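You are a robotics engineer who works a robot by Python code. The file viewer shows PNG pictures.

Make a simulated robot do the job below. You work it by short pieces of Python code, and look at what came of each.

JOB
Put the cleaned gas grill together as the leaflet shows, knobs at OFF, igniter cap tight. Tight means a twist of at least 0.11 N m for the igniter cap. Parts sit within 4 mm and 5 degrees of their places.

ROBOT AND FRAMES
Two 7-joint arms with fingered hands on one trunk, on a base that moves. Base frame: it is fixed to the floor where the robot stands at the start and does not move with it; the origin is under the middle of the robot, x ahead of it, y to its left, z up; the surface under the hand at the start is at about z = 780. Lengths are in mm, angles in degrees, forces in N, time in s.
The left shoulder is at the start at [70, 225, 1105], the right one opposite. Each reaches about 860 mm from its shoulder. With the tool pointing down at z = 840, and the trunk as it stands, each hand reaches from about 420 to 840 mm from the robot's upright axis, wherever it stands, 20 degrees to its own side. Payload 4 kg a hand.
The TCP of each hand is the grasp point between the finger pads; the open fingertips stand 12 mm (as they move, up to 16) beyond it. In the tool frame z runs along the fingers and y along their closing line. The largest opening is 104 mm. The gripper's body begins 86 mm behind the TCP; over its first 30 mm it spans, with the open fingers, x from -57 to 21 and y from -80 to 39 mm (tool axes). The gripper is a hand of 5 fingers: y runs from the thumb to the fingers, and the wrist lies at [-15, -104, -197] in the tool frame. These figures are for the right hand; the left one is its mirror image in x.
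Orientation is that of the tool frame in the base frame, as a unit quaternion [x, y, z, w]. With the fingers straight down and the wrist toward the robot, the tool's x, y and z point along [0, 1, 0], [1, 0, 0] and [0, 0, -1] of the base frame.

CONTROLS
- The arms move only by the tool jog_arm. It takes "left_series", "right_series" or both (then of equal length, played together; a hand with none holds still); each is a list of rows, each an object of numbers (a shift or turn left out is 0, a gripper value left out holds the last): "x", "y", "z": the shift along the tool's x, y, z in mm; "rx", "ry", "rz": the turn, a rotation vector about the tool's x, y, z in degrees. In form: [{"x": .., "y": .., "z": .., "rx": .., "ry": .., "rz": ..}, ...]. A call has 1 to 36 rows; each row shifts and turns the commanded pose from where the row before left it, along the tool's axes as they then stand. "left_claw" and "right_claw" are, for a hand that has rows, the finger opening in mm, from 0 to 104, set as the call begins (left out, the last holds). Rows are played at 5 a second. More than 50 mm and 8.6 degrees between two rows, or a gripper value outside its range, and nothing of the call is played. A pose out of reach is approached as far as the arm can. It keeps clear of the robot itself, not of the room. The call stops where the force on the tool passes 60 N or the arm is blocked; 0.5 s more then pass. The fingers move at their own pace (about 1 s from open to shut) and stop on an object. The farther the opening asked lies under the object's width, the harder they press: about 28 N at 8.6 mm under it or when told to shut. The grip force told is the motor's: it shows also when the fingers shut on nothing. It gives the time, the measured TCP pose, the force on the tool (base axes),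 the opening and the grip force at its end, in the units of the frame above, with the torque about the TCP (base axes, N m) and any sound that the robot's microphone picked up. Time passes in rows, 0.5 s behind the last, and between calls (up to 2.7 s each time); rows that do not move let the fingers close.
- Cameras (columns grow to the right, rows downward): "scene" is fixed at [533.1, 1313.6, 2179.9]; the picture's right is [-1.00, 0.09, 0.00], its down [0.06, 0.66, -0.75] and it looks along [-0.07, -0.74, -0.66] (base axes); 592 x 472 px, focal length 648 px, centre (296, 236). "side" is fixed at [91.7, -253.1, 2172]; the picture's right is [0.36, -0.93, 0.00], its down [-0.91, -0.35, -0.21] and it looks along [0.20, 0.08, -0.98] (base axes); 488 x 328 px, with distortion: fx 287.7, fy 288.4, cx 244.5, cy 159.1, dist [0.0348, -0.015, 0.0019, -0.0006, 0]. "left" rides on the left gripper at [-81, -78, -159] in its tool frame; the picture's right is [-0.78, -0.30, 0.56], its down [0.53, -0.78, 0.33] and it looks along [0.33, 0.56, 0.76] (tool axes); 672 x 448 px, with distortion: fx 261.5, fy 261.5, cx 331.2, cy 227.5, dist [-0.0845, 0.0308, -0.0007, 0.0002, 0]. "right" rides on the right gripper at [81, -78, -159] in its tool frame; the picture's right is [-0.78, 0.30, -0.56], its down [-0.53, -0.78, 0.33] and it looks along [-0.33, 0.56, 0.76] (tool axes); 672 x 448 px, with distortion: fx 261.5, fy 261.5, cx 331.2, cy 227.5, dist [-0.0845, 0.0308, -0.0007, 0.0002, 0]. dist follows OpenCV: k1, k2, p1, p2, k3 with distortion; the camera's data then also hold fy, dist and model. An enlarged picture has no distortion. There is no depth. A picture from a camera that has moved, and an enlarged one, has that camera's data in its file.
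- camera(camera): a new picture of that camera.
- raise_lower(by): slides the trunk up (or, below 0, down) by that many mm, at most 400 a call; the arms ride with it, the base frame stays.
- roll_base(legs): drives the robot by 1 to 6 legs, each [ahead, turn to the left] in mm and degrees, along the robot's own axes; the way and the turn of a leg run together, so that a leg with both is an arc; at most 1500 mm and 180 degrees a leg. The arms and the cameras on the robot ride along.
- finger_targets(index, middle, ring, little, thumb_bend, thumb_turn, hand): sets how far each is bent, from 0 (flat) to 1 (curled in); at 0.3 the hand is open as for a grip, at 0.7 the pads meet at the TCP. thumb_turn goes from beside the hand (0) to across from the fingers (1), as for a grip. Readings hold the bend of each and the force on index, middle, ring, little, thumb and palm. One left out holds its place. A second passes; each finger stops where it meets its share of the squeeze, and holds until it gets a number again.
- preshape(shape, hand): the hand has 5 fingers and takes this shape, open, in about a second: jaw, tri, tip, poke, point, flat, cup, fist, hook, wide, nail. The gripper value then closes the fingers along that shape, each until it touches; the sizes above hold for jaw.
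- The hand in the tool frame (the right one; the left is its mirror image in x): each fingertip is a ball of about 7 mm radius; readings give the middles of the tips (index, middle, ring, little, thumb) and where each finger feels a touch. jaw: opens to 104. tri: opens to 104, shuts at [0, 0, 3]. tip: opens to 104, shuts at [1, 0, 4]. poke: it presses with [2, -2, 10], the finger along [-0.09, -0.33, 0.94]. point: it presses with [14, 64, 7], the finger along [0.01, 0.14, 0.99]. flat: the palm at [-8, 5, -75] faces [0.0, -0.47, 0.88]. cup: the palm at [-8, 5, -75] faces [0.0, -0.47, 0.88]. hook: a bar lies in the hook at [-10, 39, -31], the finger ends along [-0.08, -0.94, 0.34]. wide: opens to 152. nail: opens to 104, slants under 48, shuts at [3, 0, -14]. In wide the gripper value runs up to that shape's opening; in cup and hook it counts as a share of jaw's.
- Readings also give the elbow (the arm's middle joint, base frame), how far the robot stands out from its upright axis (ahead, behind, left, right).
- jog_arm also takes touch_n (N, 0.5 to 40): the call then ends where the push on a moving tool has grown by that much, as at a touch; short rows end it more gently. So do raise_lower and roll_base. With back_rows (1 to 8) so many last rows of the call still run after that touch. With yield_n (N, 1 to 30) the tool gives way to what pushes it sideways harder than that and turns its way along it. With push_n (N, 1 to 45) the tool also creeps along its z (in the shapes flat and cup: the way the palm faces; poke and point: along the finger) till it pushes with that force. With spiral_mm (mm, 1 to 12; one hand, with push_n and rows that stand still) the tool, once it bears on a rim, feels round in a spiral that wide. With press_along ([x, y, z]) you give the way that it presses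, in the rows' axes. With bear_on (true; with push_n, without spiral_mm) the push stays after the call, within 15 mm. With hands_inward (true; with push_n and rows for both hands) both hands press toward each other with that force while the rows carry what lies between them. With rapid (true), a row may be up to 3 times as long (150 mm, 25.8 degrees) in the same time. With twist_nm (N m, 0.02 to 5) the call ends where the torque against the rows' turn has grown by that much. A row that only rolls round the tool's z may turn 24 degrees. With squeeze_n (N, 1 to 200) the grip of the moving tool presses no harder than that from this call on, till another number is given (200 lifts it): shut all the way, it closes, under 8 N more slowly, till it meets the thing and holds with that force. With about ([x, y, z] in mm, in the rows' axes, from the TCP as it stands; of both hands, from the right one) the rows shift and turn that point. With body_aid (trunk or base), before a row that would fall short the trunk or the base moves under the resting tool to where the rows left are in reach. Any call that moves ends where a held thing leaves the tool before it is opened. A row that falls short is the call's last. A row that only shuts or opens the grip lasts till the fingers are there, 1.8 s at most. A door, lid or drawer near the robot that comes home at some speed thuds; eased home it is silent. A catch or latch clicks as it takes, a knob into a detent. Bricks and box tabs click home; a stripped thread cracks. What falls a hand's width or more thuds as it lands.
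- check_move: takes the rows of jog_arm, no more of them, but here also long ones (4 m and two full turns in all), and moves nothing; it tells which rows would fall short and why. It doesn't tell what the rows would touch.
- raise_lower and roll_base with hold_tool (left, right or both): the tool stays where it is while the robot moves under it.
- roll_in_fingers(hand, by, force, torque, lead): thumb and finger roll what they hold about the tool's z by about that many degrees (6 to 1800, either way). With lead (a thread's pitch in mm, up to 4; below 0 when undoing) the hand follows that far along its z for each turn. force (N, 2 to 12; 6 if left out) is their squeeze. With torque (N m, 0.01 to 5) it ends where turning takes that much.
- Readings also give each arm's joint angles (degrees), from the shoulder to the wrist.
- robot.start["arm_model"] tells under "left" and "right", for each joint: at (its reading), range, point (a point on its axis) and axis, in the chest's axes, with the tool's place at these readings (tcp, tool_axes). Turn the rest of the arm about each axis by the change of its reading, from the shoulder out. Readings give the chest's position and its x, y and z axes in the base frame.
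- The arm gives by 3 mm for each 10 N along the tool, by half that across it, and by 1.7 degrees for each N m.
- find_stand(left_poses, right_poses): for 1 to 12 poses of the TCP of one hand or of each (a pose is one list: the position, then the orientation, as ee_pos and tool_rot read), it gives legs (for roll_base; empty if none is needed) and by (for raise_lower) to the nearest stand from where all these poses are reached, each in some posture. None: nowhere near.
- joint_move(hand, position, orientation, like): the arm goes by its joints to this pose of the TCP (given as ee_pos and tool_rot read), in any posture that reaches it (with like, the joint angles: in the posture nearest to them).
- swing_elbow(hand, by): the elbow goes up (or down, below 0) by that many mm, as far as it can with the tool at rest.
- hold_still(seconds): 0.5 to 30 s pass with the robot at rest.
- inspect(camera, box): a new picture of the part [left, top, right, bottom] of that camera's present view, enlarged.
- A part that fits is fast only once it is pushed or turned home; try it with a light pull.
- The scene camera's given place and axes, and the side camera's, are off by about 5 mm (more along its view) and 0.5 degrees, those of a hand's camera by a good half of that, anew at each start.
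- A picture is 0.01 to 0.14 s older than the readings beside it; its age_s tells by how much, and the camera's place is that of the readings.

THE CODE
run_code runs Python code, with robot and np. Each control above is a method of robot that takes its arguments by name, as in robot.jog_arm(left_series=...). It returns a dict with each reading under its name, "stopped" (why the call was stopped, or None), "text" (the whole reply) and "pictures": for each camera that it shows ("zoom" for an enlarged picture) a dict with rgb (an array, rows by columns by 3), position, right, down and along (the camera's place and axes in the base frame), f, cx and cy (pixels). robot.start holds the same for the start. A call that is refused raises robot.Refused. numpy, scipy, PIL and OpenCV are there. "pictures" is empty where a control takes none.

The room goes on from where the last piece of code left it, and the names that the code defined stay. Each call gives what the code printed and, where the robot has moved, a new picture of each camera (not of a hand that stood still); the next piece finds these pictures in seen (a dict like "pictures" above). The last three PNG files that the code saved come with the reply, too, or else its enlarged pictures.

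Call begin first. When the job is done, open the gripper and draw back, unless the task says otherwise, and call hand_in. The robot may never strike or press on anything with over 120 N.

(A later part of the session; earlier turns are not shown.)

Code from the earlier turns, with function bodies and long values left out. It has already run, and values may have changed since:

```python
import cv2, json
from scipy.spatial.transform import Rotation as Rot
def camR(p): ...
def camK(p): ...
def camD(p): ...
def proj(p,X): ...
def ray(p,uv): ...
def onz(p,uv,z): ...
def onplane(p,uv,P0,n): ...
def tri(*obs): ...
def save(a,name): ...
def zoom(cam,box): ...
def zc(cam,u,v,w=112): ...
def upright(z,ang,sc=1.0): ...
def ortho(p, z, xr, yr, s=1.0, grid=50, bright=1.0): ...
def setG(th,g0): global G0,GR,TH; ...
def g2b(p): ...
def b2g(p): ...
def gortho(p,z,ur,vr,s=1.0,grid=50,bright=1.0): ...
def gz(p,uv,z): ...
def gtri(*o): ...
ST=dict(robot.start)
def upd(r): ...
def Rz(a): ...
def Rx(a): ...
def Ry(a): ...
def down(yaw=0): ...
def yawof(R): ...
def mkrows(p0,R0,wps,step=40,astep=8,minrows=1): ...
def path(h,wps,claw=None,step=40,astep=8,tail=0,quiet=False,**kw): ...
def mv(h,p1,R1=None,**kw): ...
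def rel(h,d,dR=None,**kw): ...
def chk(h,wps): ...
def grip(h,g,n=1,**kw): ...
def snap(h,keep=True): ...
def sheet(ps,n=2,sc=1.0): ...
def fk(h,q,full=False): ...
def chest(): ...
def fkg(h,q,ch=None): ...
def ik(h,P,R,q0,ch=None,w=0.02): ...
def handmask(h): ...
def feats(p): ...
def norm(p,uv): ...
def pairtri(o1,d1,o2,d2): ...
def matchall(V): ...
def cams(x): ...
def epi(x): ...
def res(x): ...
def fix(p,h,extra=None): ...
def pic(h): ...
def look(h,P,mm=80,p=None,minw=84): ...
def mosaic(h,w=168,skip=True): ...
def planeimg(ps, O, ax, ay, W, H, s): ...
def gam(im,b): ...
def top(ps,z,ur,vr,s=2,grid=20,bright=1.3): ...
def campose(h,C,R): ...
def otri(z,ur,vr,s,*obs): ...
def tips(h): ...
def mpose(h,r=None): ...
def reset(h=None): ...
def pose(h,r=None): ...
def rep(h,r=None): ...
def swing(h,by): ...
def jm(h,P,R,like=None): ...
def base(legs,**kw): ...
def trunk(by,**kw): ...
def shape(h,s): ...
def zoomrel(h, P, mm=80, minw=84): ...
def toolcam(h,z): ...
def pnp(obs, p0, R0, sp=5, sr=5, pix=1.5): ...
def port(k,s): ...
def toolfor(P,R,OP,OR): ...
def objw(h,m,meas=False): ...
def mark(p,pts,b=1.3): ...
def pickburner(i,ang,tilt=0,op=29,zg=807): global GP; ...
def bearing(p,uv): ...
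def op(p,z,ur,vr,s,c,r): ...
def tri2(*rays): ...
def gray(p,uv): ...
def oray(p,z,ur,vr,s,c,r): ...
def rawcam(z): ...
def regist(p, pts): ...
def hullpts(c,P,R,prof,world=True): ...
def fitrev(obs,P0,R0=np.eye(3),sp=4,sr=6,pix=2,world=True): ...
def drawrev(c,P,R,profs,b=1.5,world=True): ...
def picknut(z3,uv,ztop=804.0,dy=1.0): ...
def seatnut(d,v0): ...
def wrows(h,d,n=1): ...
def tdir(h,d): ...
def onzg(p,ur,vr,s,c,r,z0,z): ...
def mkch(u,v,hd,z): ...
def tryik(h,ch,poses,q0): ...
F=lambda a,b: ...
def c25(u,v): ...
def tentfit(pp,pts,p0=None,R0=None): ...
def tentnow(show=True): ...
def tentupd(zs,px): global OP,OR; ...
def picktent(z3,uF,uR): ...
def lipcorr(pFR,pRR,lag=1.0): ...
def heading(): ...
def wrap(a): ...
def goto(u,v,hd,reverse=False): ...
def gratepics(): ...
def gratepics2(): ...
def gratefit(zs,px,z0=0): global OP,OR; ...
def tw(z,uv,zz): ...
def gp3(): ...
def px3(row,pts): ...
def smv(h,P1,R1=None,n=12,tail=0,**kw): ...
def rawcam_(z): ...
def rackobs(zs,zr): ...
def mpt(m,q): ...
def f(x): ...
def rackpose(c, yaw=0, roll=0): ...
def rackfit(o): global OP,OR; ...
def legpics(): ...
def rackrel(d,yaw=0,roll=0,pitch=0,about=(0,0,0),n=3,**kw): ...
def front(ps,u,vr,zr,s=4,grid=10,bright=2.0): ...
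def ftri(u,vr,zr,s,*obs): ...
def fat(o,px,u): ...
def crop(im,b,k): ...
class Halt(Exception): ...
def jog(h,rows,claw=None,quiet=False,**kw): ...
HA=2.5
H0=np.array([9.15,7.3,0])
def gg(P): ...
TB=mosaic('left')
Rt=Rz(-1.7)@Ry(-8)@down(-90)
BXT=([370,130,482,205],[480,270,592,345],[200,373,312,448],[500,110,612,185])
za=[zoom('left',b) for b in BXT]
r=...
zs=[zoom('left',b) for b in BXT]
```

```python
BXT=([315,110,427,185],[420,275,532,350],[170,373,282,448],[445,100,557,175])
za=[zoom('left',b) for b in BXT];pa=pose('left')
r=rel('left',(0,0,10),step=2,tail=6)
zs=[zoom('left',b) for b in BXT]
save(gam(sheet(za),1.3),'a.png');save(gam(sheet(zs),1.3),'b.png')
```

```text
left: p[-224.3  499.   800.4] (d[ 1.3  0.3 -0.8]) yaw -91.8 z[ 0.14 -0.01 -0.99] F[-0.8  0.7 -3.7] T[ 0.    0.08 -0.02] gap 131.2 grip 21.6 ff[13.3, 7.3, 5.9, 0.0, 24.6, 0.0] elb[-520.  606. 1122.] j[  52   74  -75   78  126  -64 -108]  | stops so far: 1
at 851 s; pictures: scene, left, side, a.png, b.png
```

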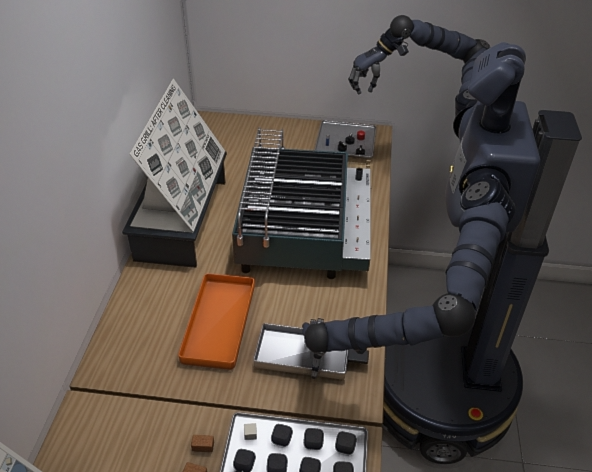

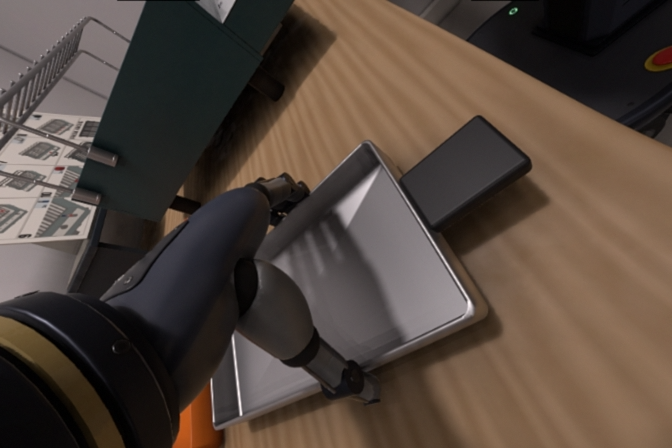

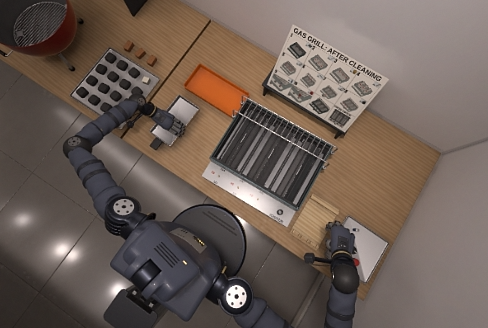

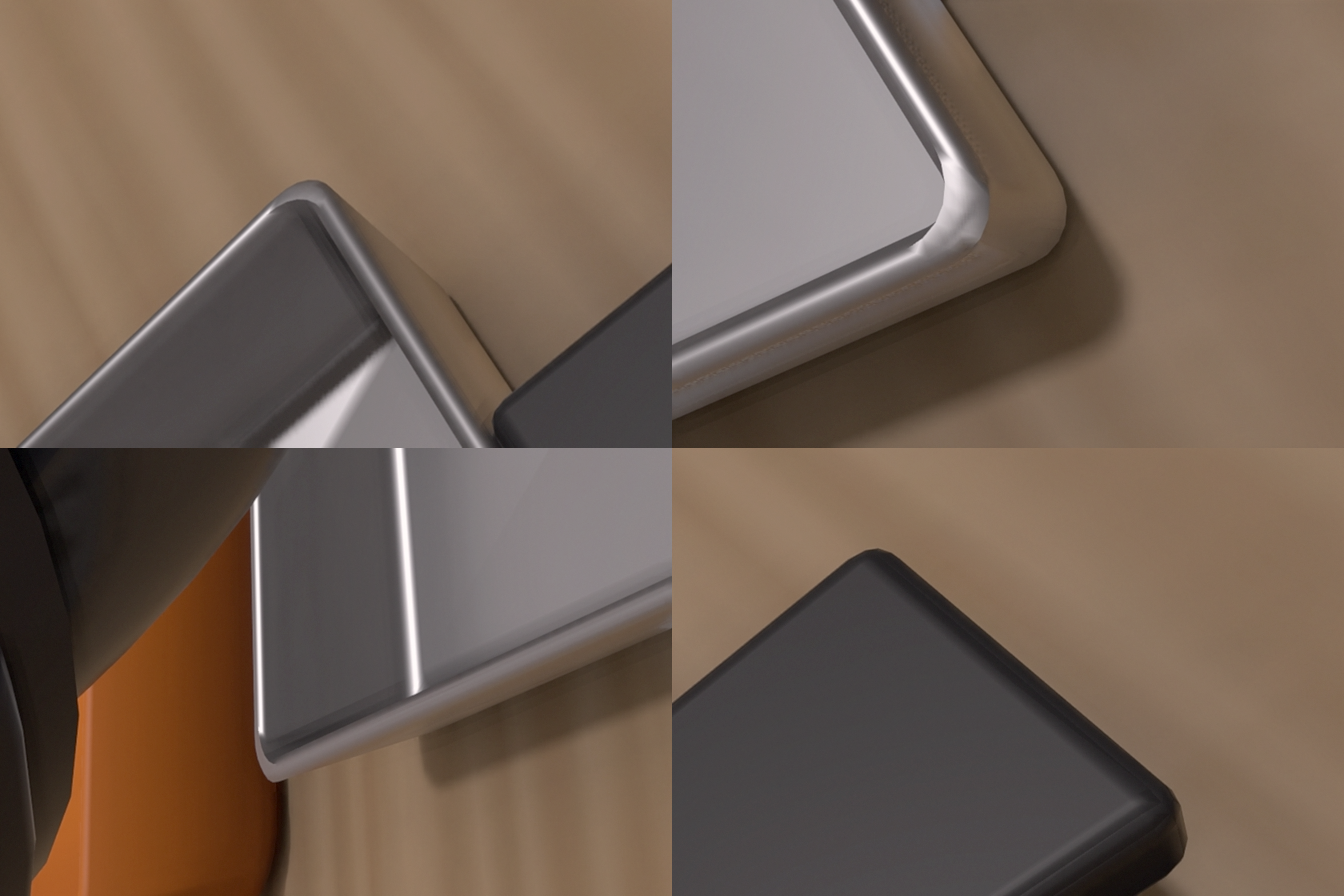

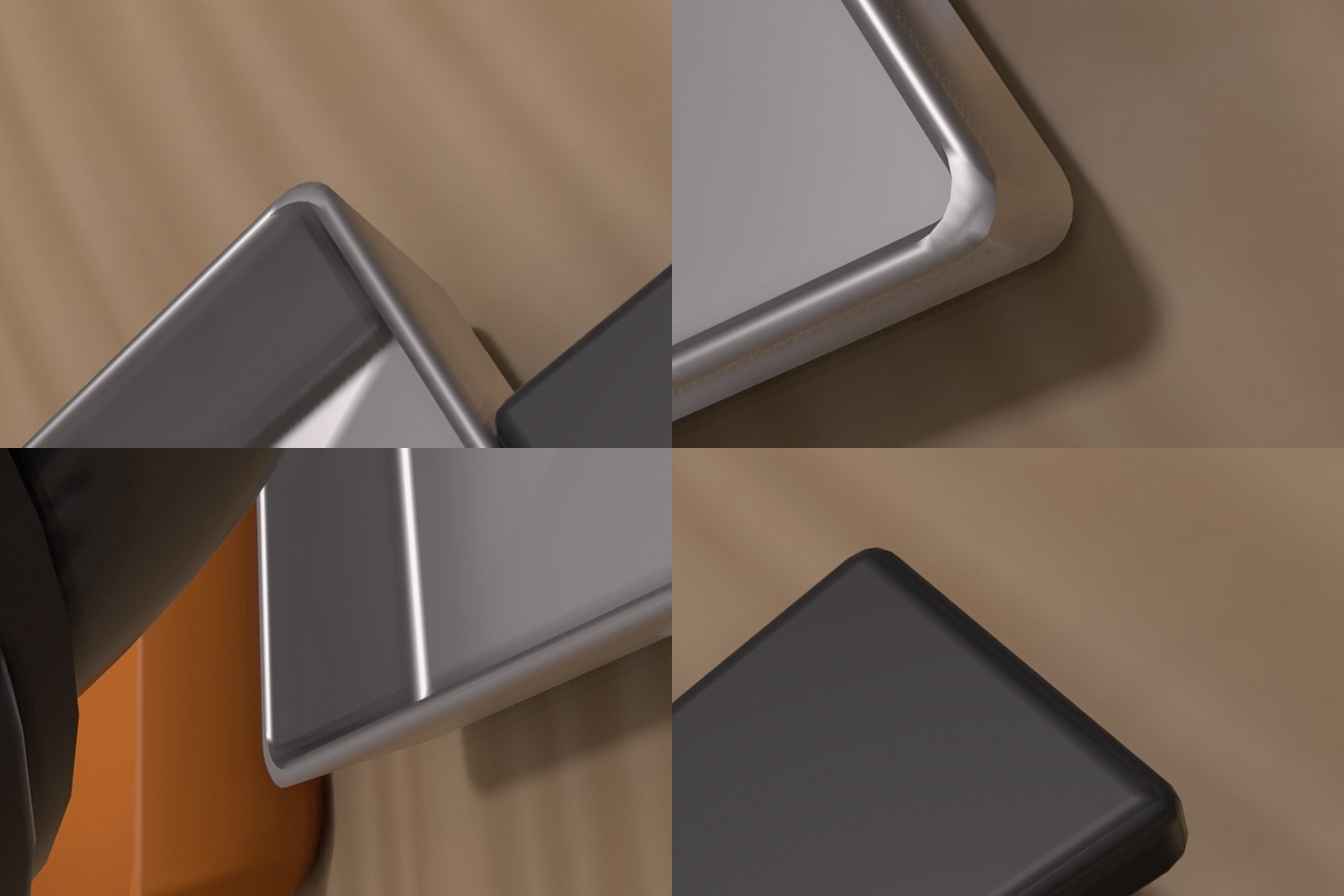

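```python
r=upd(robot.hold_still(seconds=8));rep('left',r)
zb=[zoom('left',b) for b in BXT]
def flow(a,b,uv,w=45):
    A=cv2.cvtColor(a['rgb'],cv2.COLOR_RGB2GRAY).astype('f4');B=cv2.cvtColor(b['rgb'],cv2.COLOR_RGB2GRAY).astype('f4')
    u,v=int(uv[0]),int(uv[1]);t=A[v-w:v+w,u-w:u+w];R_=70
    l,t0=max(u-w-R_,0),max(v-w-R_,0)
    m=cv2.matchTemplate(B[t0:v+w+R_,l:u+w+R_],t,cv2.TM_CCOEFF_NORMED);_,mx,_,loc=cv2.minMaxLoc(m)
    return (loc[0]+l+w+uv[0]-u,loc[1]+t0+w+uv[1]-v),round(mx,2)
FT=[(0,(303,200),810),(1,(271,205),810),(2,(274,314),810),(3,(463,355),807),(3,(205,101),806)]
def twp(pz,z,uv,zz):
    c=toolcam('left',z);o,d=ray(c,uv);o=pz[0]+pz[1]@o;d=pz[1]@d;return o+d*(zz-o[2])/d[2]
Xw=[twp(pa,za[i],uv,zz) for i,uv,zz in FT];print(np.round(Xw,1))
# tray frame: origin middle of the rear end at the bottom, x to the rear
yawT=np.degrees(np.arctan2(Xw[2][1]-Xw[1][1],Xw[2][0]-Xw[1][0]));print('yaw',yawT)
print(twp(pa,za[1],(1066-672,210),781),twp(pa,za[1],(990-672,205),809),twp(pa,za[2],(275,782-448),809),twp(pa,za[0],(310,181),809))
for zz_ in(zs,zb): print([flow(za[i],zz_[i],uv,30) for i,uv,_ in FT])
```

```text
left: p[-224.3  499.   800.4] (d[ 1.3  0.3 -0.8]) yaw -91.8 z[ 0.14 -0.01 -0.99] F[ 0.5  0.3 -2.8] T[-0.01  0.09 -0.01] gap 128.6 grip 21.8 ff[15.6, 7.9, 8.5, 0.0, 29.7, 0.1] elb[-520.  606. 1122.] j[  52   74  -75   78  126  -64 -108]  | stops so far: 1
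[[-301.8  438.9  810. ]
 [-296.6  560.6  810. ]
 [ -66.2  553.5  810. ]
 [-355.2  517.5  807. ]
 [-358.4  481.1  806. ]]
yaw -1.7743356841456364
[-299.19  561.61  781.  ] [-299.4   561.95  809.  ] [-64.17 555.83 809.  ] [-303.52  436.34  809.  ]
[((304, 202), 0.99), ((278, 201), 1.0), ((282, 319), 0.86), ((464, 351), 0.99), ((205, 100), 1.0)]
[((310, 202), 0.99), ((291, 199), 0.99), ((297, 324), 0.83), ((474, 342), 1.0), ((210, 92), 0.99)]
at 859 s; pictures: scene, side, 1710_zoom.png, 1711_zoom.png, 1712_zoom.png
```

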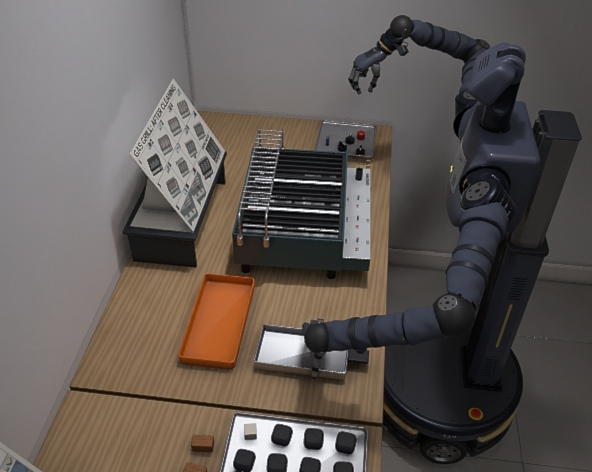

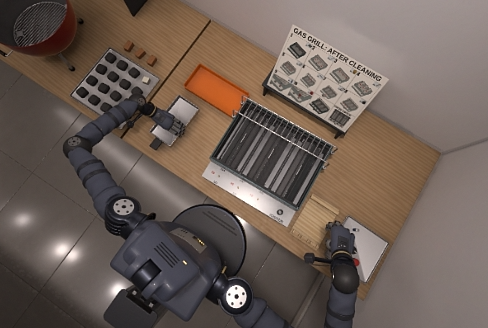

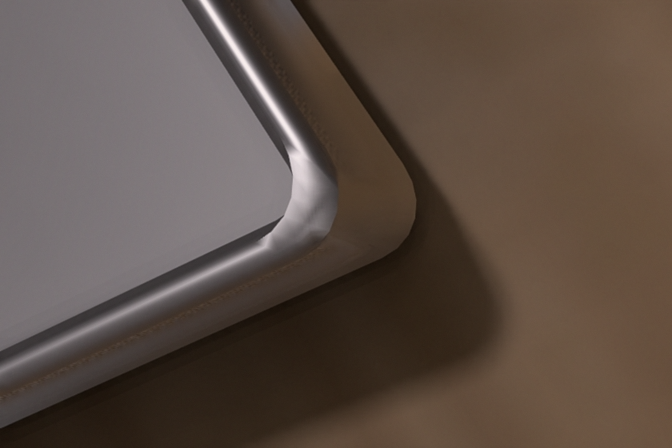

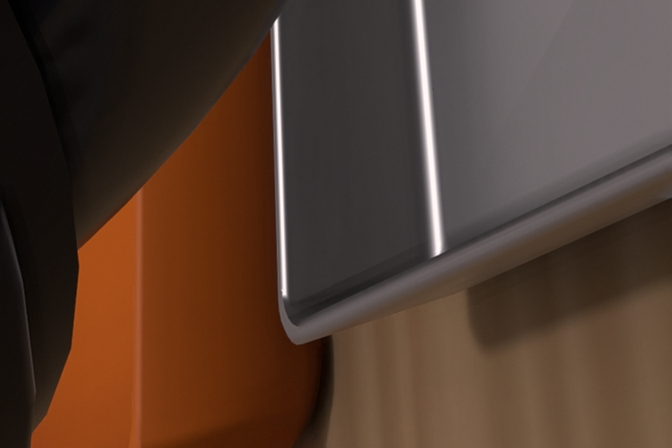

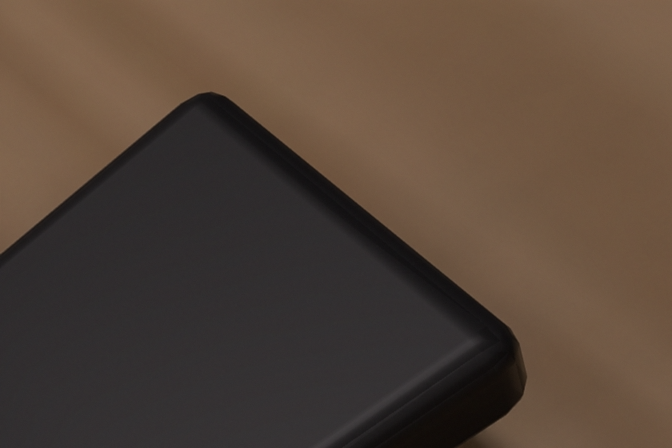

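```python
RT0=Rz(yawT);mid=(Xw[0]+Xw[1])/2
# rear end middle, bottom
T0=mid+RT0@np.array([235.5,0,0]);T0[2]=780.3
TM=[RT0.T@(x-T0) for x in Xw];print(np.round(TM,1))
OP=pa[1].T@(T0-pa[0]);OR=pa[1].T@RT0;OPa,ORa=OP.copy(),OR.copy()
def trayfit(zz_=None,show=True):
    global OP,OR
    zz_=zz_ or [zoom('left',b) for b in BXT]
    o=[];sc=[]
    for (i,uv,_),m in zip(FT,TM):
        q,s_=flow(za[i],zz_[i],uv,30);sc.append(s_)
        if s_>0.6: o.append((toolcam('left',zz_[i]),m,q))
    OP,OR=pnp(o,OPa,ORa,sp=10,sr=5,pix=2)
    print(sc,'grip point shift',(ORa.T@(OP+OR@[-160,0,15]-OPa-ORa@[-160,0,15])).round(1),'turn',Rot.from_matrix(ORa.T@OR).as_rotvec(degrees=True).round(2))
    print('rear end',objw('left',(0,0,0)).round(1),'att',Rot.from_matrix(pose('left')[1]@OR).as_rotvec(degrees=True).round(2))
    return zz_
_=trayfit(zs);_=trayfit(zb)
r=upd(robot.hold_still(seconds=8));rep('left',r);_=trayfit();save(gam(sheet(_,2,0.5),1.3),'a.png')
```

```text
[[-236.2  -60.9   29.7]
 [-234.8   60.9   29.7]
 [  -4.2   60.9   29.7]
 [-292.    16.    26.7]
 [-294.1  -20.4   25.7]]
pnp shift [-0.42 -1.01  0.92  0.04 -0.12 -0.27] rms px 0.23 sd [0.12 0.28 0.39 0.25 0.12 0.06]
[0.99, 1.0, 0.86, 0.99, 1.0] grip point shift [-0.3  0.3 -0.6] turn [0.   0.12 0.27]
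rear end [-63.8 493.5 789.1] att [-0.02  0.15 -1.51]
pnp shift [-1.7  -2.45  2.89  0.34 -0.63 -0.47] rms px 0.28 sd [0.13 0.28 0.39 0.25 0.11 0.06]
[0.99, 0.99, 0.83, 1.0, 0.99] grip point shift [-1.1  0.9 -1.3] turn [0.27 0.63 0.52]
rear end [-64.7 495.  786.9] att [ 0.26  0.65 -1.26]
left: p[-224.3  499.   800.4] (d[ 1.3  0.3 -0.8]) yaw -91.8 z[ 0.14 -0.01 -0.99] F[ 0.3  0.6 -3.1] T[-0.01  0.06 -0.01] gap 128.6 grip 22.4 ff[16.8, 8.0, 8.9, 0.1, 31.5, 0.0] elb[-520.  606. 1122.] j[  52   74  -75   78  126  -64 -108]  | stops so far: 1
pnp shift [-1.68 -2.28  3.01  0.25 -0.66 -0.41] rms px 0.19 sd [0.13 0.28 0.39 0.25 0.11 0.06]
[0.99, 0.99, 0.83, 1.0, 0.99] grip point shift [-1.1  1.  -1.4] turn [0.19 0.66 0.44]
rear end [-64.7 494.8 786.8] att [ 0.18  0.68 -1.33]
at 867 s; pictures: scene, side, a.png
```

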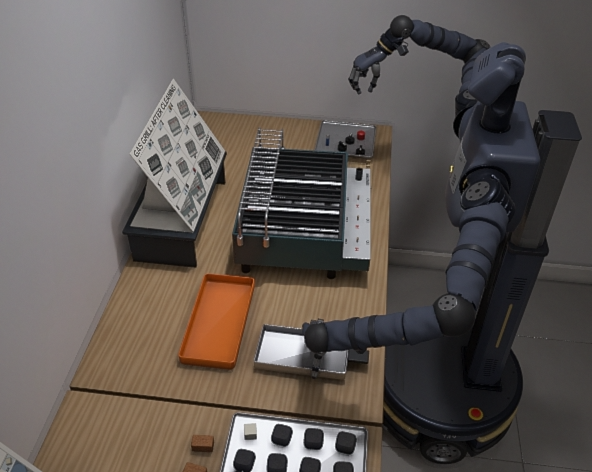

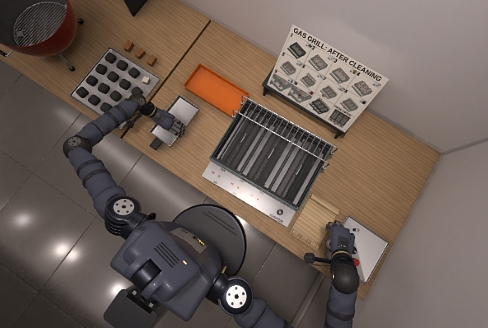

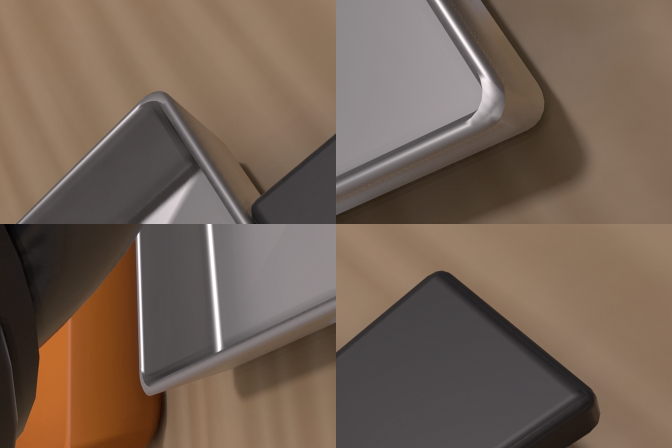

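```python
r=rel('left',(0,0,16),step=4)
r=base([[-225,0]]);rep('left');_=trayfit();save(gam(sheet(_,2,0.5),1.3),'a.png')
def traypose(P,pitch=0,yaw=0): return toolfor(gg(P),Rz(HA+yaw)@Ry(pitch),OP,OR)
WL=[traypose((-372,420,803)),traypose((-372,-1.2,803)),traypose((-250,-1.2,800))]
chk('left',WL);tryik('left',None,WL,ST['left_joint angles'])
Rr=Rz(30)@Ry(-12)@down(0);Pt=campose('right',(-600,-210,930),Rr);print(Pt,pose('right')[0])
WR=[(Pt+[0,0,150],Rz(30)@down(0)),(Pt,Rr)]
chk('right',WR);tryik('right',None,WR,ST['right_joint angles'])
```

```text
left: p[-223.9  499.   816.3] (d[ 1.7 -0.3 -0.4]) yaw -91.8 z[ 0.14 -0.01 -0.99] F[ 0.3 -0.5 -3.5] T[-0.    0.02  0.02] gap 128.6 grip 21.8 ff[16.9, 7.9, 8.8, 0.1, 31.5, 0.0] elb[-524.  607. 1128.] j[  53   75  -74   80  126  -66 -107]  | stops so far: 1
chest [-896.   67. 1185.] heading -0.1 None
left: p[-444.5  497.2  815.7] (d[0. 0. 0.]) yaw -91.9 z[ 0.14 -0.01 -0.99] F[-0.6  0.1 -3.7] T[-0.    0.05 -0.04] gap 128.6 grip 22.0 ff[17.0, 8.0, 8.9, 0.0, 31.4, 0.1] elb[-742.  607. 1127.] j[  53   75  -74   80  126  -66 -107]  | stops so far: 1
pnp shift [-2.1  -1.81  4.3   0.34 -0.92 -0.28] rms px 0.57 sd [1.83 1.06 7.35 0.67 1.49 0.2 ]
[0.58, 0.94, 0.35, 0.82, 0.65] grip point shift [-1.2  0.8 -2. ] turn [0.3  0.92 0.32]
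rear end [-285.2  492.1  800.5] att [ 0.1   1.04 -1.61]
every row is in reach
left fingertips at the last pose, as now bent (base frame): [[73.0, -276.0, 817.0], [92.0, -279.0, 816.0], [106.0, -281.0, 823.0], [120.0, -279.0, 844.0], [104.0, -136.0, 818.0]]
[-540.35  404.39  815.27]  [ 47.  89. -80. 114. 118. -41. -91.] err 0.0 elb [-804.  621. 1169.]
[-521.97  -16.41  815.27]  [ 37.  18. -67. 112.  43. -69. -15.] err 0.0 elb [-627.  377.  935.]
[-400.09  -11.09  812.27]  [ 55.  17. -75.  89.  64. -55. -27.] err 0.0 elb [-559.  372. 1006.]
[-464.8  -225.47  790.69] [-499.78 -329.52 1130.6 ]
every row is in reach
right fingertips at the last pose, as now bent (base frame): [[-2.0, -391.0, 790.0], [4.0, -408.0, 790.0], [-27.0, -435.0, 843.0], [-26.0, -446.0, 849.0], [-34.0, -411.0, 783.0]]
[-464.8  -225.47  940.69]  [ 60.  86. -69. 129.  73. -49.  17.] err 0.0 elb [-787. -486. 1170.]
[-464.8  -225.47  790.69]  [ 13.  79. -52. 118.  29. -17.  37.] err 0.1 elb [-797. -479. 1109.]
at 871 s; pictures: scene, right, left, side, a.png
```

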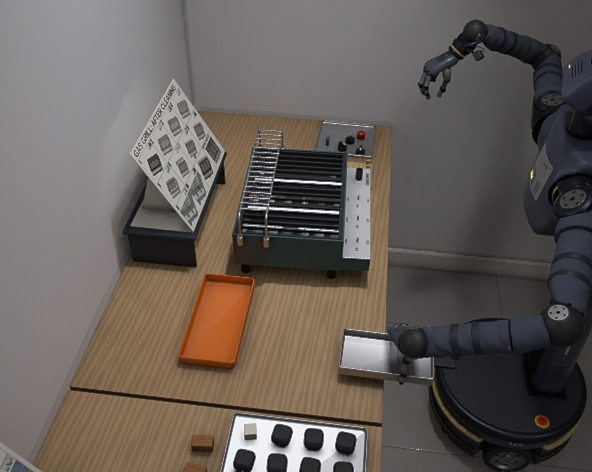

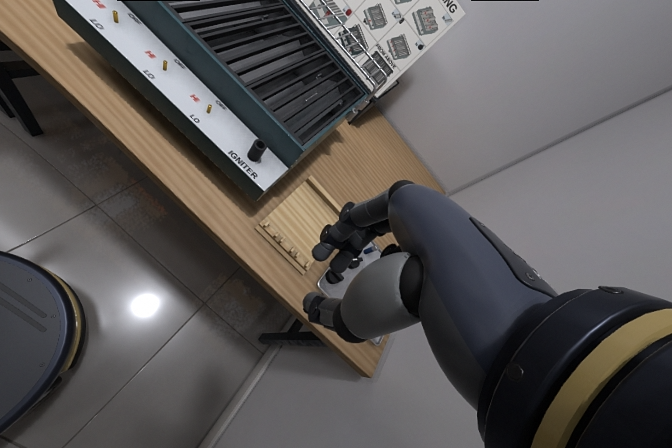

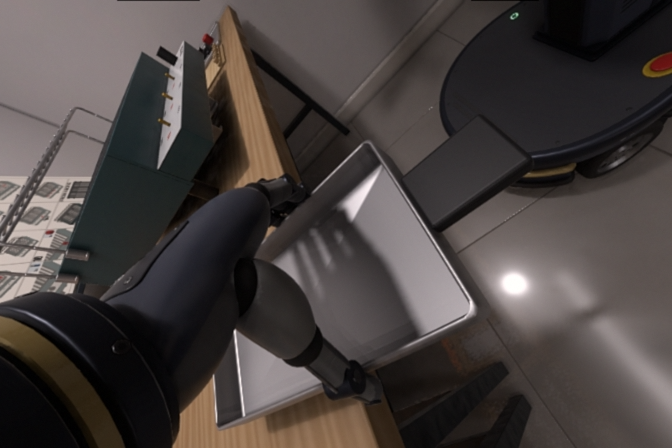

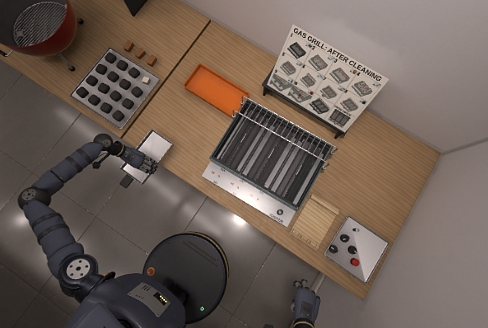

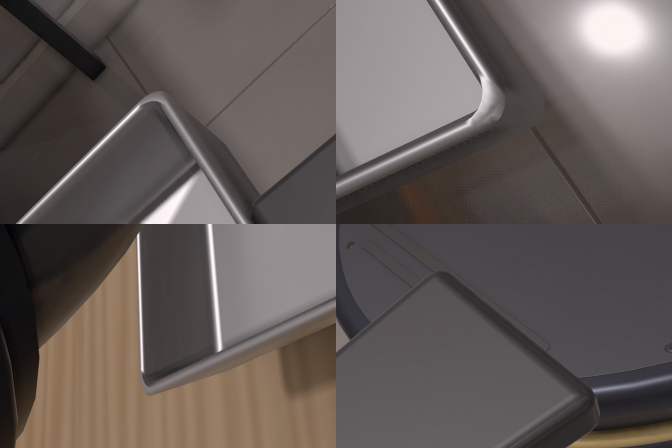

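```python
OP=OPa+np.array([-1.68,-2.28,3.01]);OR=Rot.from_rotvec(np.radians([0.25,-0.66,-0.41])).as_matrix()@ORa
Rr=down(40);Pt=campose('right',(-590,-235,950),Rr);print(Pt)
r=path('right',[(Pt+[0,0,150],Rr),(Pt,Rr)],step=35)
assert not r['stopped']
WL=[traypose((-372,420,803)),traypose((-372,-1.2,803))]
r=smv('left',*WL[0],n=10)
assert not r['stopped']
r=smv('left',*WL[1],n=24,tail=2)
pR=pic('right')
c=[look('right',gg((-306,0,815)),200,pR)]
save(gam(c[0]['rgb'],1.8),'a.png')
zs=[zoom('left',b) for b in BXT];save(gam(sheet(zs),1.3),'b.png')
```

```text
[-478.18 -246.91  791.  ]
right: p[-476.8 -246.9  790.1] (d[ 0.6 -0.  -0.3]) yaw 40.1 z[-0.  0. -1.] F[-0.2 -0.4  0.4] T[ 0.01 -0.02  0.  ] gap 20.7 grip 0.1 ff[0.1, 0.0, 0.0, 0.1, 0.0, 0.0] elb[-771. -481. 1136.] j[ 47  80 -81 114  71 -26  -4]  | stops so far: 1
left: p[-540.8  404.4  814.6] (d[-0.3  0.1 -0.1]) yaw -87.8 z[ 0.15  0.   -0.99] F[-0.3  0.8 -3.4] T[-0.03  0.11 -0.02] gap 128.5 grip 21.8 ff[16.5, 8.5, 8.5, 0.0, 31.1, 0.0] elb[-806.  620. 1167.] j[ 45  88 -78 113 118 -42 -90]  | stops so far: 1
left: p[-522.7  -16.4  814.5] (d[-0.2  0.1 -0.1]) yaw -87.8 z[ 0.15  0.   -0.99] F[ 0.6  0.  -3.1] T[-0.03  0.05  0.01] gap 129.1 grip 22.0 ff[17.4, 8.7, 9.1, 0.0, 33.5, 0.0] elb[-581.  398.  989.] j[ 51  22 -82 112  47 -59  -4]  | stops so far: 1
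at 883 s; pictures: scene, right, left, side, a.png, b.png
```

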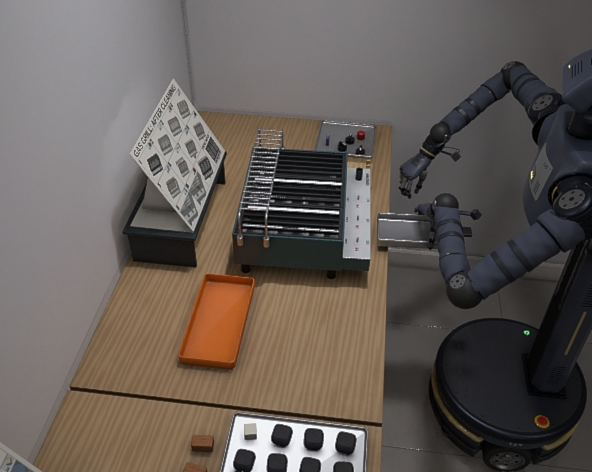

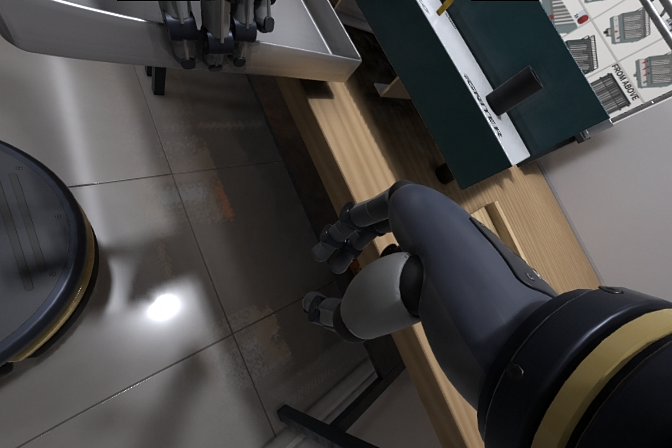

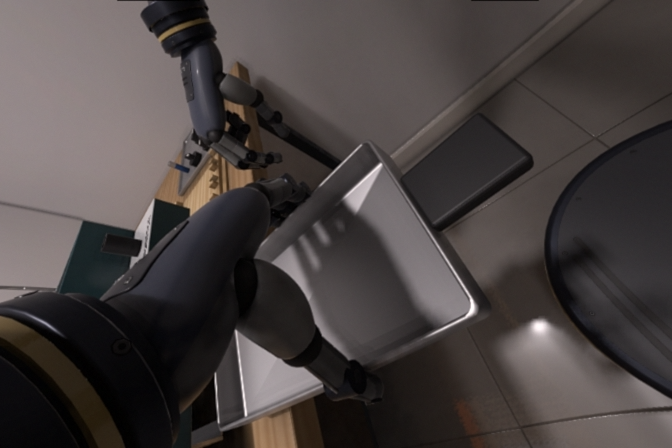

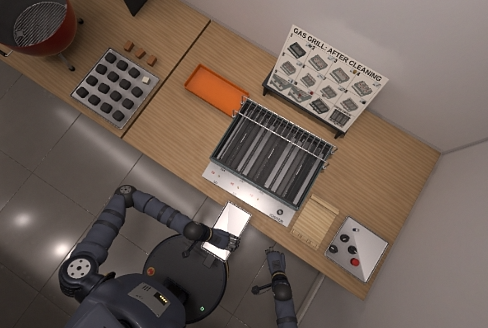

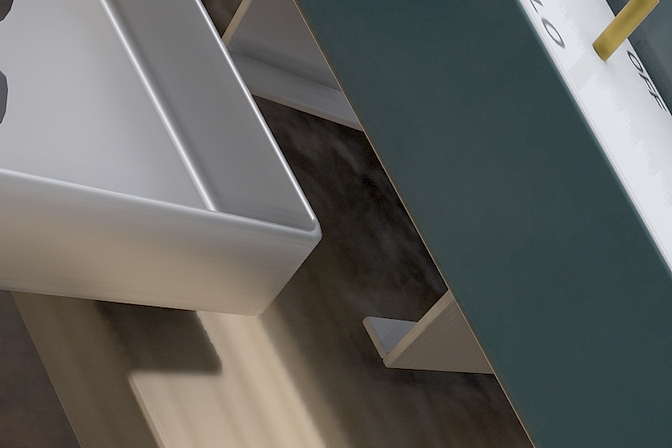

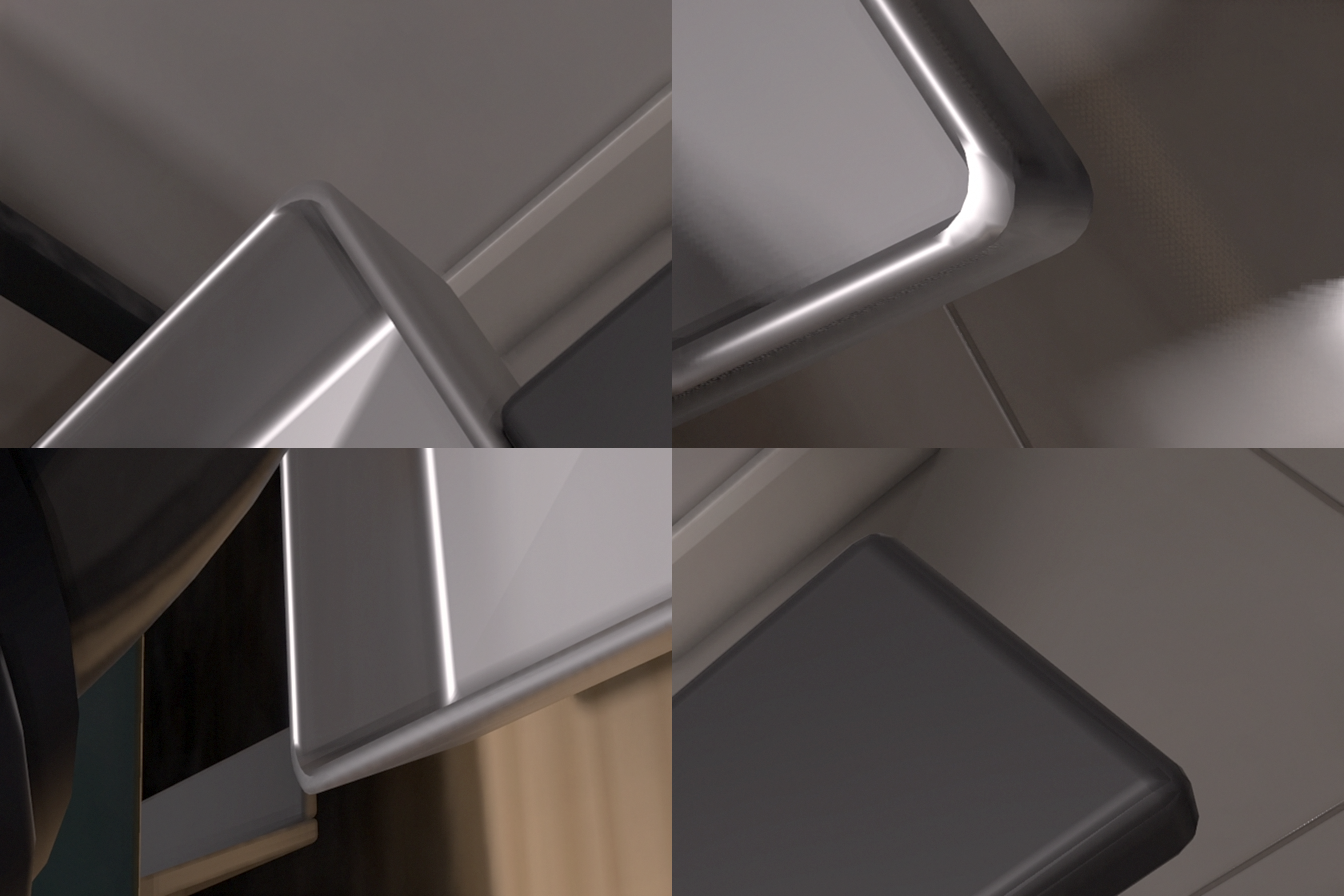

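```python
def trayfit2(zz_,px):
    global OP,OR
    o=[(toolcam('left',zz_[i]),m,(u-672*(i%2),v-448*(i//2))) for (i,_,_),m,(u,v) in zip(FT,TM,px)]
    OP,OR=pnp(o,OPa,ORa,sp=10,sr=5,pix=2)
    print('grip point shift',(ORa.T@(OP+OR@[-160,0,15]-OPa-ORa@[-160,0,15])).round(1))
    print('rear end (grill)',ig(objw('left',(0,0,0))).round(1),'att',Rot.from_matrix(Rz(-HA)@pose('left')[1]@OR).as_rotvec(degrees=True).round(2))
def ig(P): return Rz(-HA)@(np.array(P,float)-H0)
trayfit2(zs,[(313,199),(968,195),(307,775),(1149,782),(876,534)])
print('R runner outer bottom',ig(gz(c[0],(386,367),793)).round(1),'flange inner top',ig(gz(c[0],(365,319),795.7)).round(1),'L wall inner (right cam)',ig(gz(c[0],(226,48),795.7)).round(1))
print('L runner outer bottom (left cam)',ig(twp(pose('left'),zs[2],(317,840-448),793)).round(1))
print('tray RR bottom (right cam)',ig(gz(c[0],(260,316),objw('left',(0,-62,0))[2])).round(1),'top',ig(gz(c[0],(321,234),objw('left',(0,-62,29))[2])).round(1))
```

```text
pnp shift [-2.39 -3.3   4.18  0.45 -0.98 -0.69] rms px 2.24 sd [0.13 0.28 0.38 0.25 0.11 0.06]
grip point shift [-1.5  1.1 -1.7]
rear end (grill) [-373.1    0.4  801.3] att [0.3  0.43 0.44]
R runner outer bottom [-302.5  -68.7  793. ] flange inner top [-304.9  -51.   795.7] L wall inner (right cam) [-302.3   67.3  795.7]
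L runner outer bottom (left cam) [-303.6   67.5  793. ]
tray RR bottom (right cam) [-371.2  -60.   800.9] top [-370.2  -58.8  829.9]
at 883 s; pictures: none, as the robot has not moved
```

```python
r=mv('left',*traypose((-311,-0.7,799.5)),step=8,touch_n=4,tail=1)
print(ig(objw('left',(0,0,0))))
pR=pic('right')
c=[look('right',gg((-306,-63,805)),60,pR),look('right',gg((-306,63,805)),70,pR),zoom('left',BXT[2])]
save(gam(sheet(c),1.8),'a.png')
```

```text
left: p[-461.   -13.4  812.3] (d[-0.3  0.2  0.9]) yaw -88.2 z[ 0.16 -0.   -0.99] F[ 1.2  0.2 -3.6] T[-0.03  0.05  0.01] gap 128.1 grip 21.5 ff[15.5, 8.3, 8.8, 0.0, 30.4, 0.0] elb[-567.  390. 1007.] j[ 55  21 -80 101  57 -55 -14]  | stops so far: 1
[-311.28   -0.5   800.09]
at 886 s; pictures: scene, left, side, a.png
```

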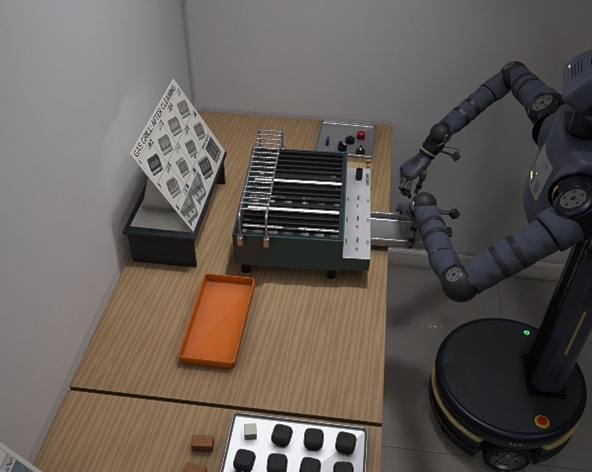

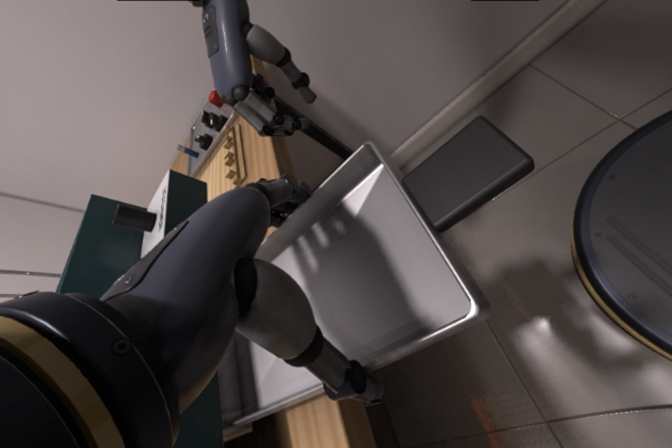

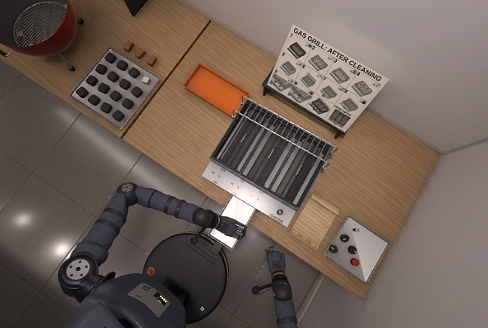

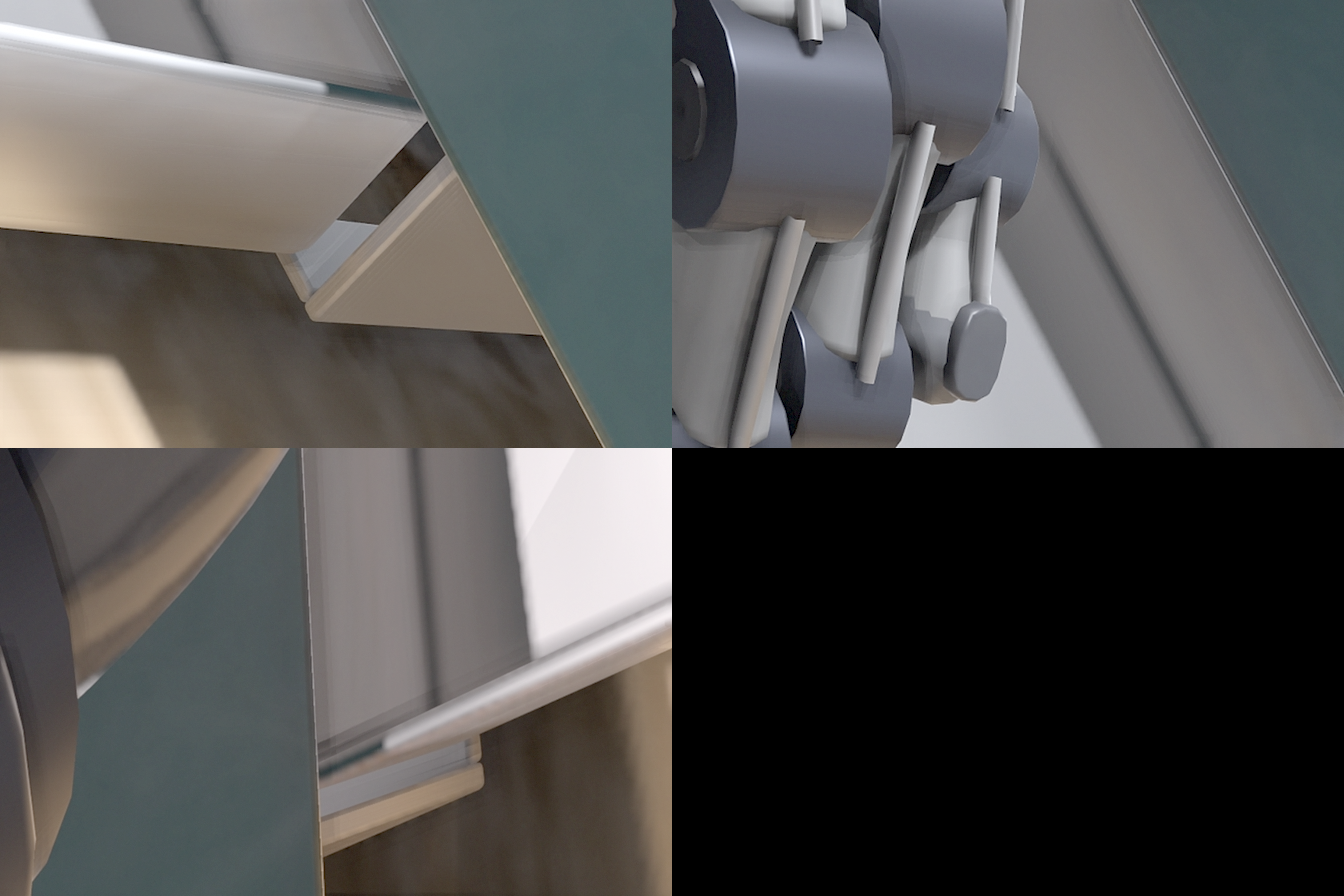

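```python
r=mv('left',*traypose((-243,-0.7,798.5)),step=5,touch_n=4,tail=1)
print(ig(objw('left',(0,0,0))),ig(pose('left')[0]))
pR=pic('right')
c=[look('right',gg((-306,-63,805)),60,pR),look('right',gg((-350,-63,840)),110,pR),zoom('left',BXT[2]),zoom('scene',[345,190,425,254])]
save(gam(sheet(c),1.8),'a.png')
```

```text
left: p[-392.8  -10.3  810.6] (d[-0.   0.5  0.2]) yaw -88.2 z[ 0.16 -0.   -0.99] F[ 0.2  0.6 -3.6] T[0.03 0.05 0.  ] gap 128.2 grip 22.0 ff[15.6, 7.9, 8.8, 0.0, 29.8, 0.0] elb[-553.  372. 1022.] j[ 58  18 -78  87  68 -52 -28]  | stops so far: 1
[-242.99   -0.43  798.84] [-402.38   -0.05  810.62]
at 889 s; pictures: scene, left, side, a.png
```

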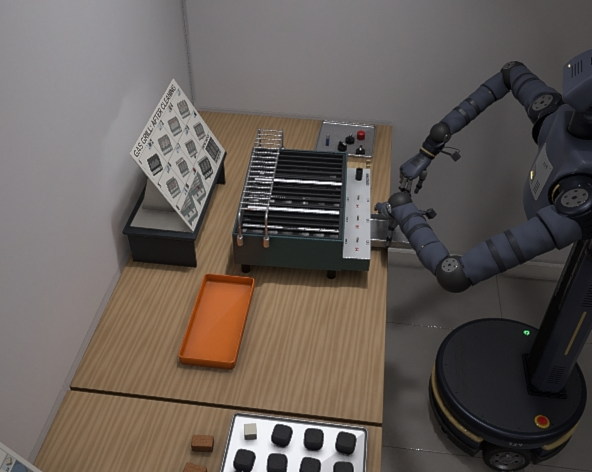

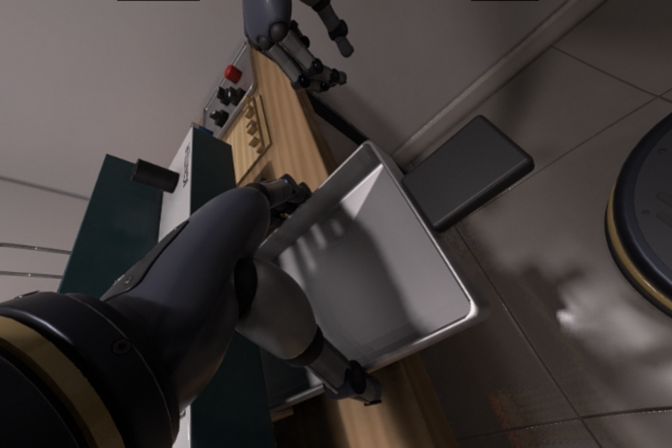

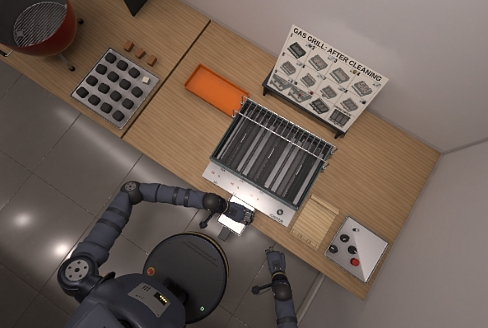

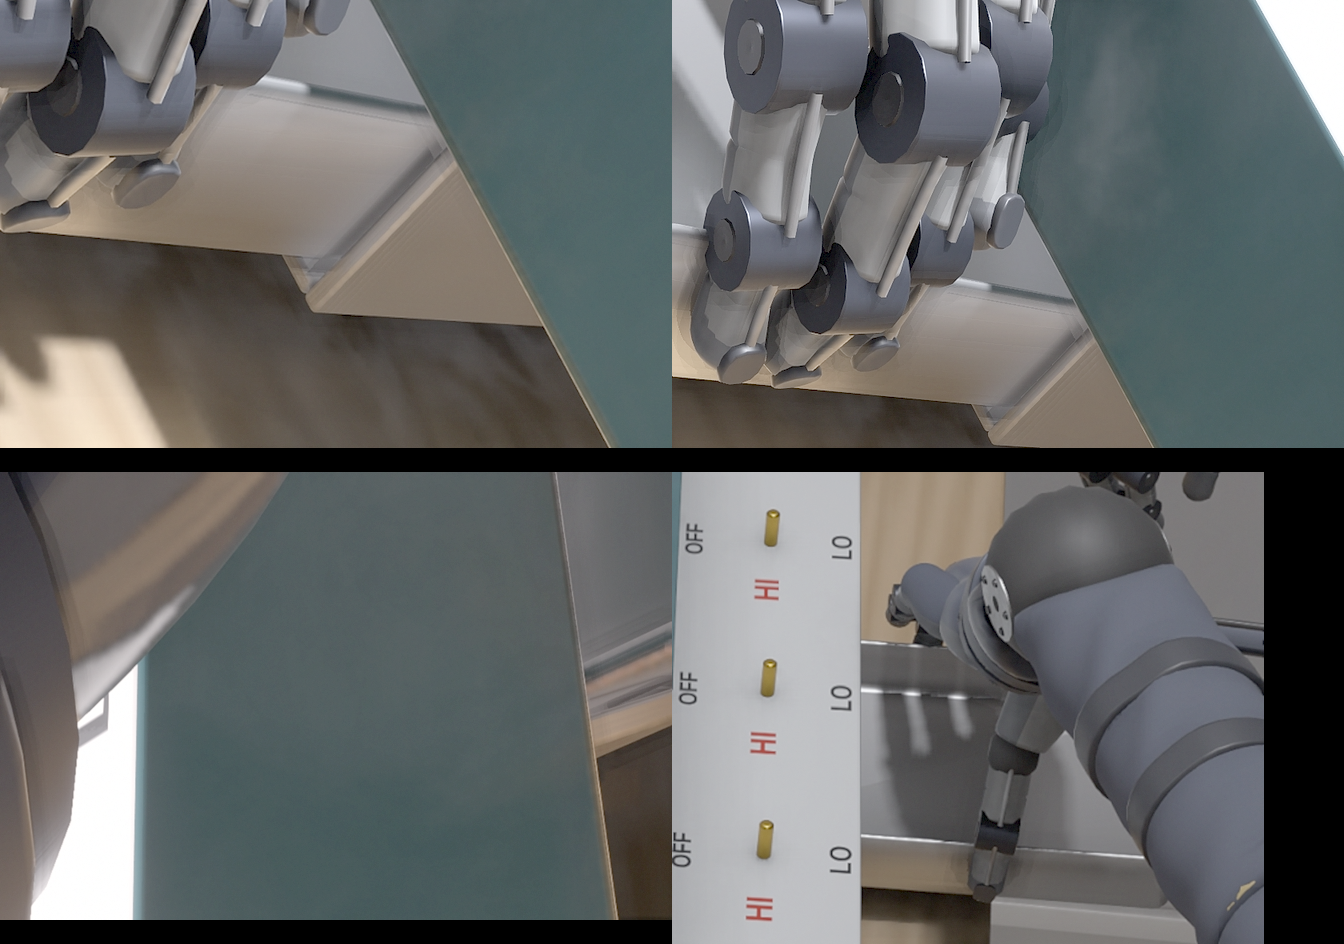

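```python
r=mv('left',*traypose((-236,-0.7,796.5)),step=2,touch_n=3)
p,R=pose('left');A=gg((-305,0,795.7))
W=[]
for a in np.arange(1,17)*0.55:
    dR=Rz(HA)@Ry(-a)@Rz(-HA);W.append((A+dR@(p-A),dR@R))
r=path('left',W,touch_n=3.5)
print(ig(objw('left',(0,0,0))),Rot.from_matrix(Rz(-HA)@pose('left')[1]@OR).as_rotvec(degrees=True).round(2))
r=upd(robot.hold_still(seconds=0.6));print(r['left_mean force'],r['left_wrist_torque'])
pR=pic('right')
c=[look('right',gg((-306,-63,805)),60,pR),look('right',gg((-380,-63,800)),160,pR)]
save(gam(sheet(c),1.8),'a.png')
```

```text
left: p[-385.7  -10.5  808.5] (d[ 0.4 -0.5 -0.2]) yaw -88.2 z[ 0.16 -0.   -0.99] F[ 0.2 -0.4 -3.5] T[0.03 0.06 0.04] gap 128.2 grip 22.4 ff[15.6, 7.7, 8.5, 0.0, 29.8, 0.0] elb[-550.  368. 1020.] j[ 58  17 -78  85  69 -51 -29]  | stops so far: 1
left: p[-386.7  -10.5  794.7] (d[-0.3  0.1  0.8]) yaw -88.3 z[ 0.31  0.   -0.95] F[ 0.6  0.5 -1.2] T[-0.07  0.1   0.04] gap 127.8 grip 21.9 ff[16.0, 7.2, 8.5, 0.0, 29.5, 0.0] elb[-559.  377. 1006.] j[ 56  18 -80  90  55 -48 -24]  | stops so far: 1
[-236.89   -0.9   807.33] [-0.04 -8.83 -0.01]
[0.18, -0.73, 0.13] [-0.04, 0.08, 0.02]
at 894 s; pictures: scene, left, side, a.png
```

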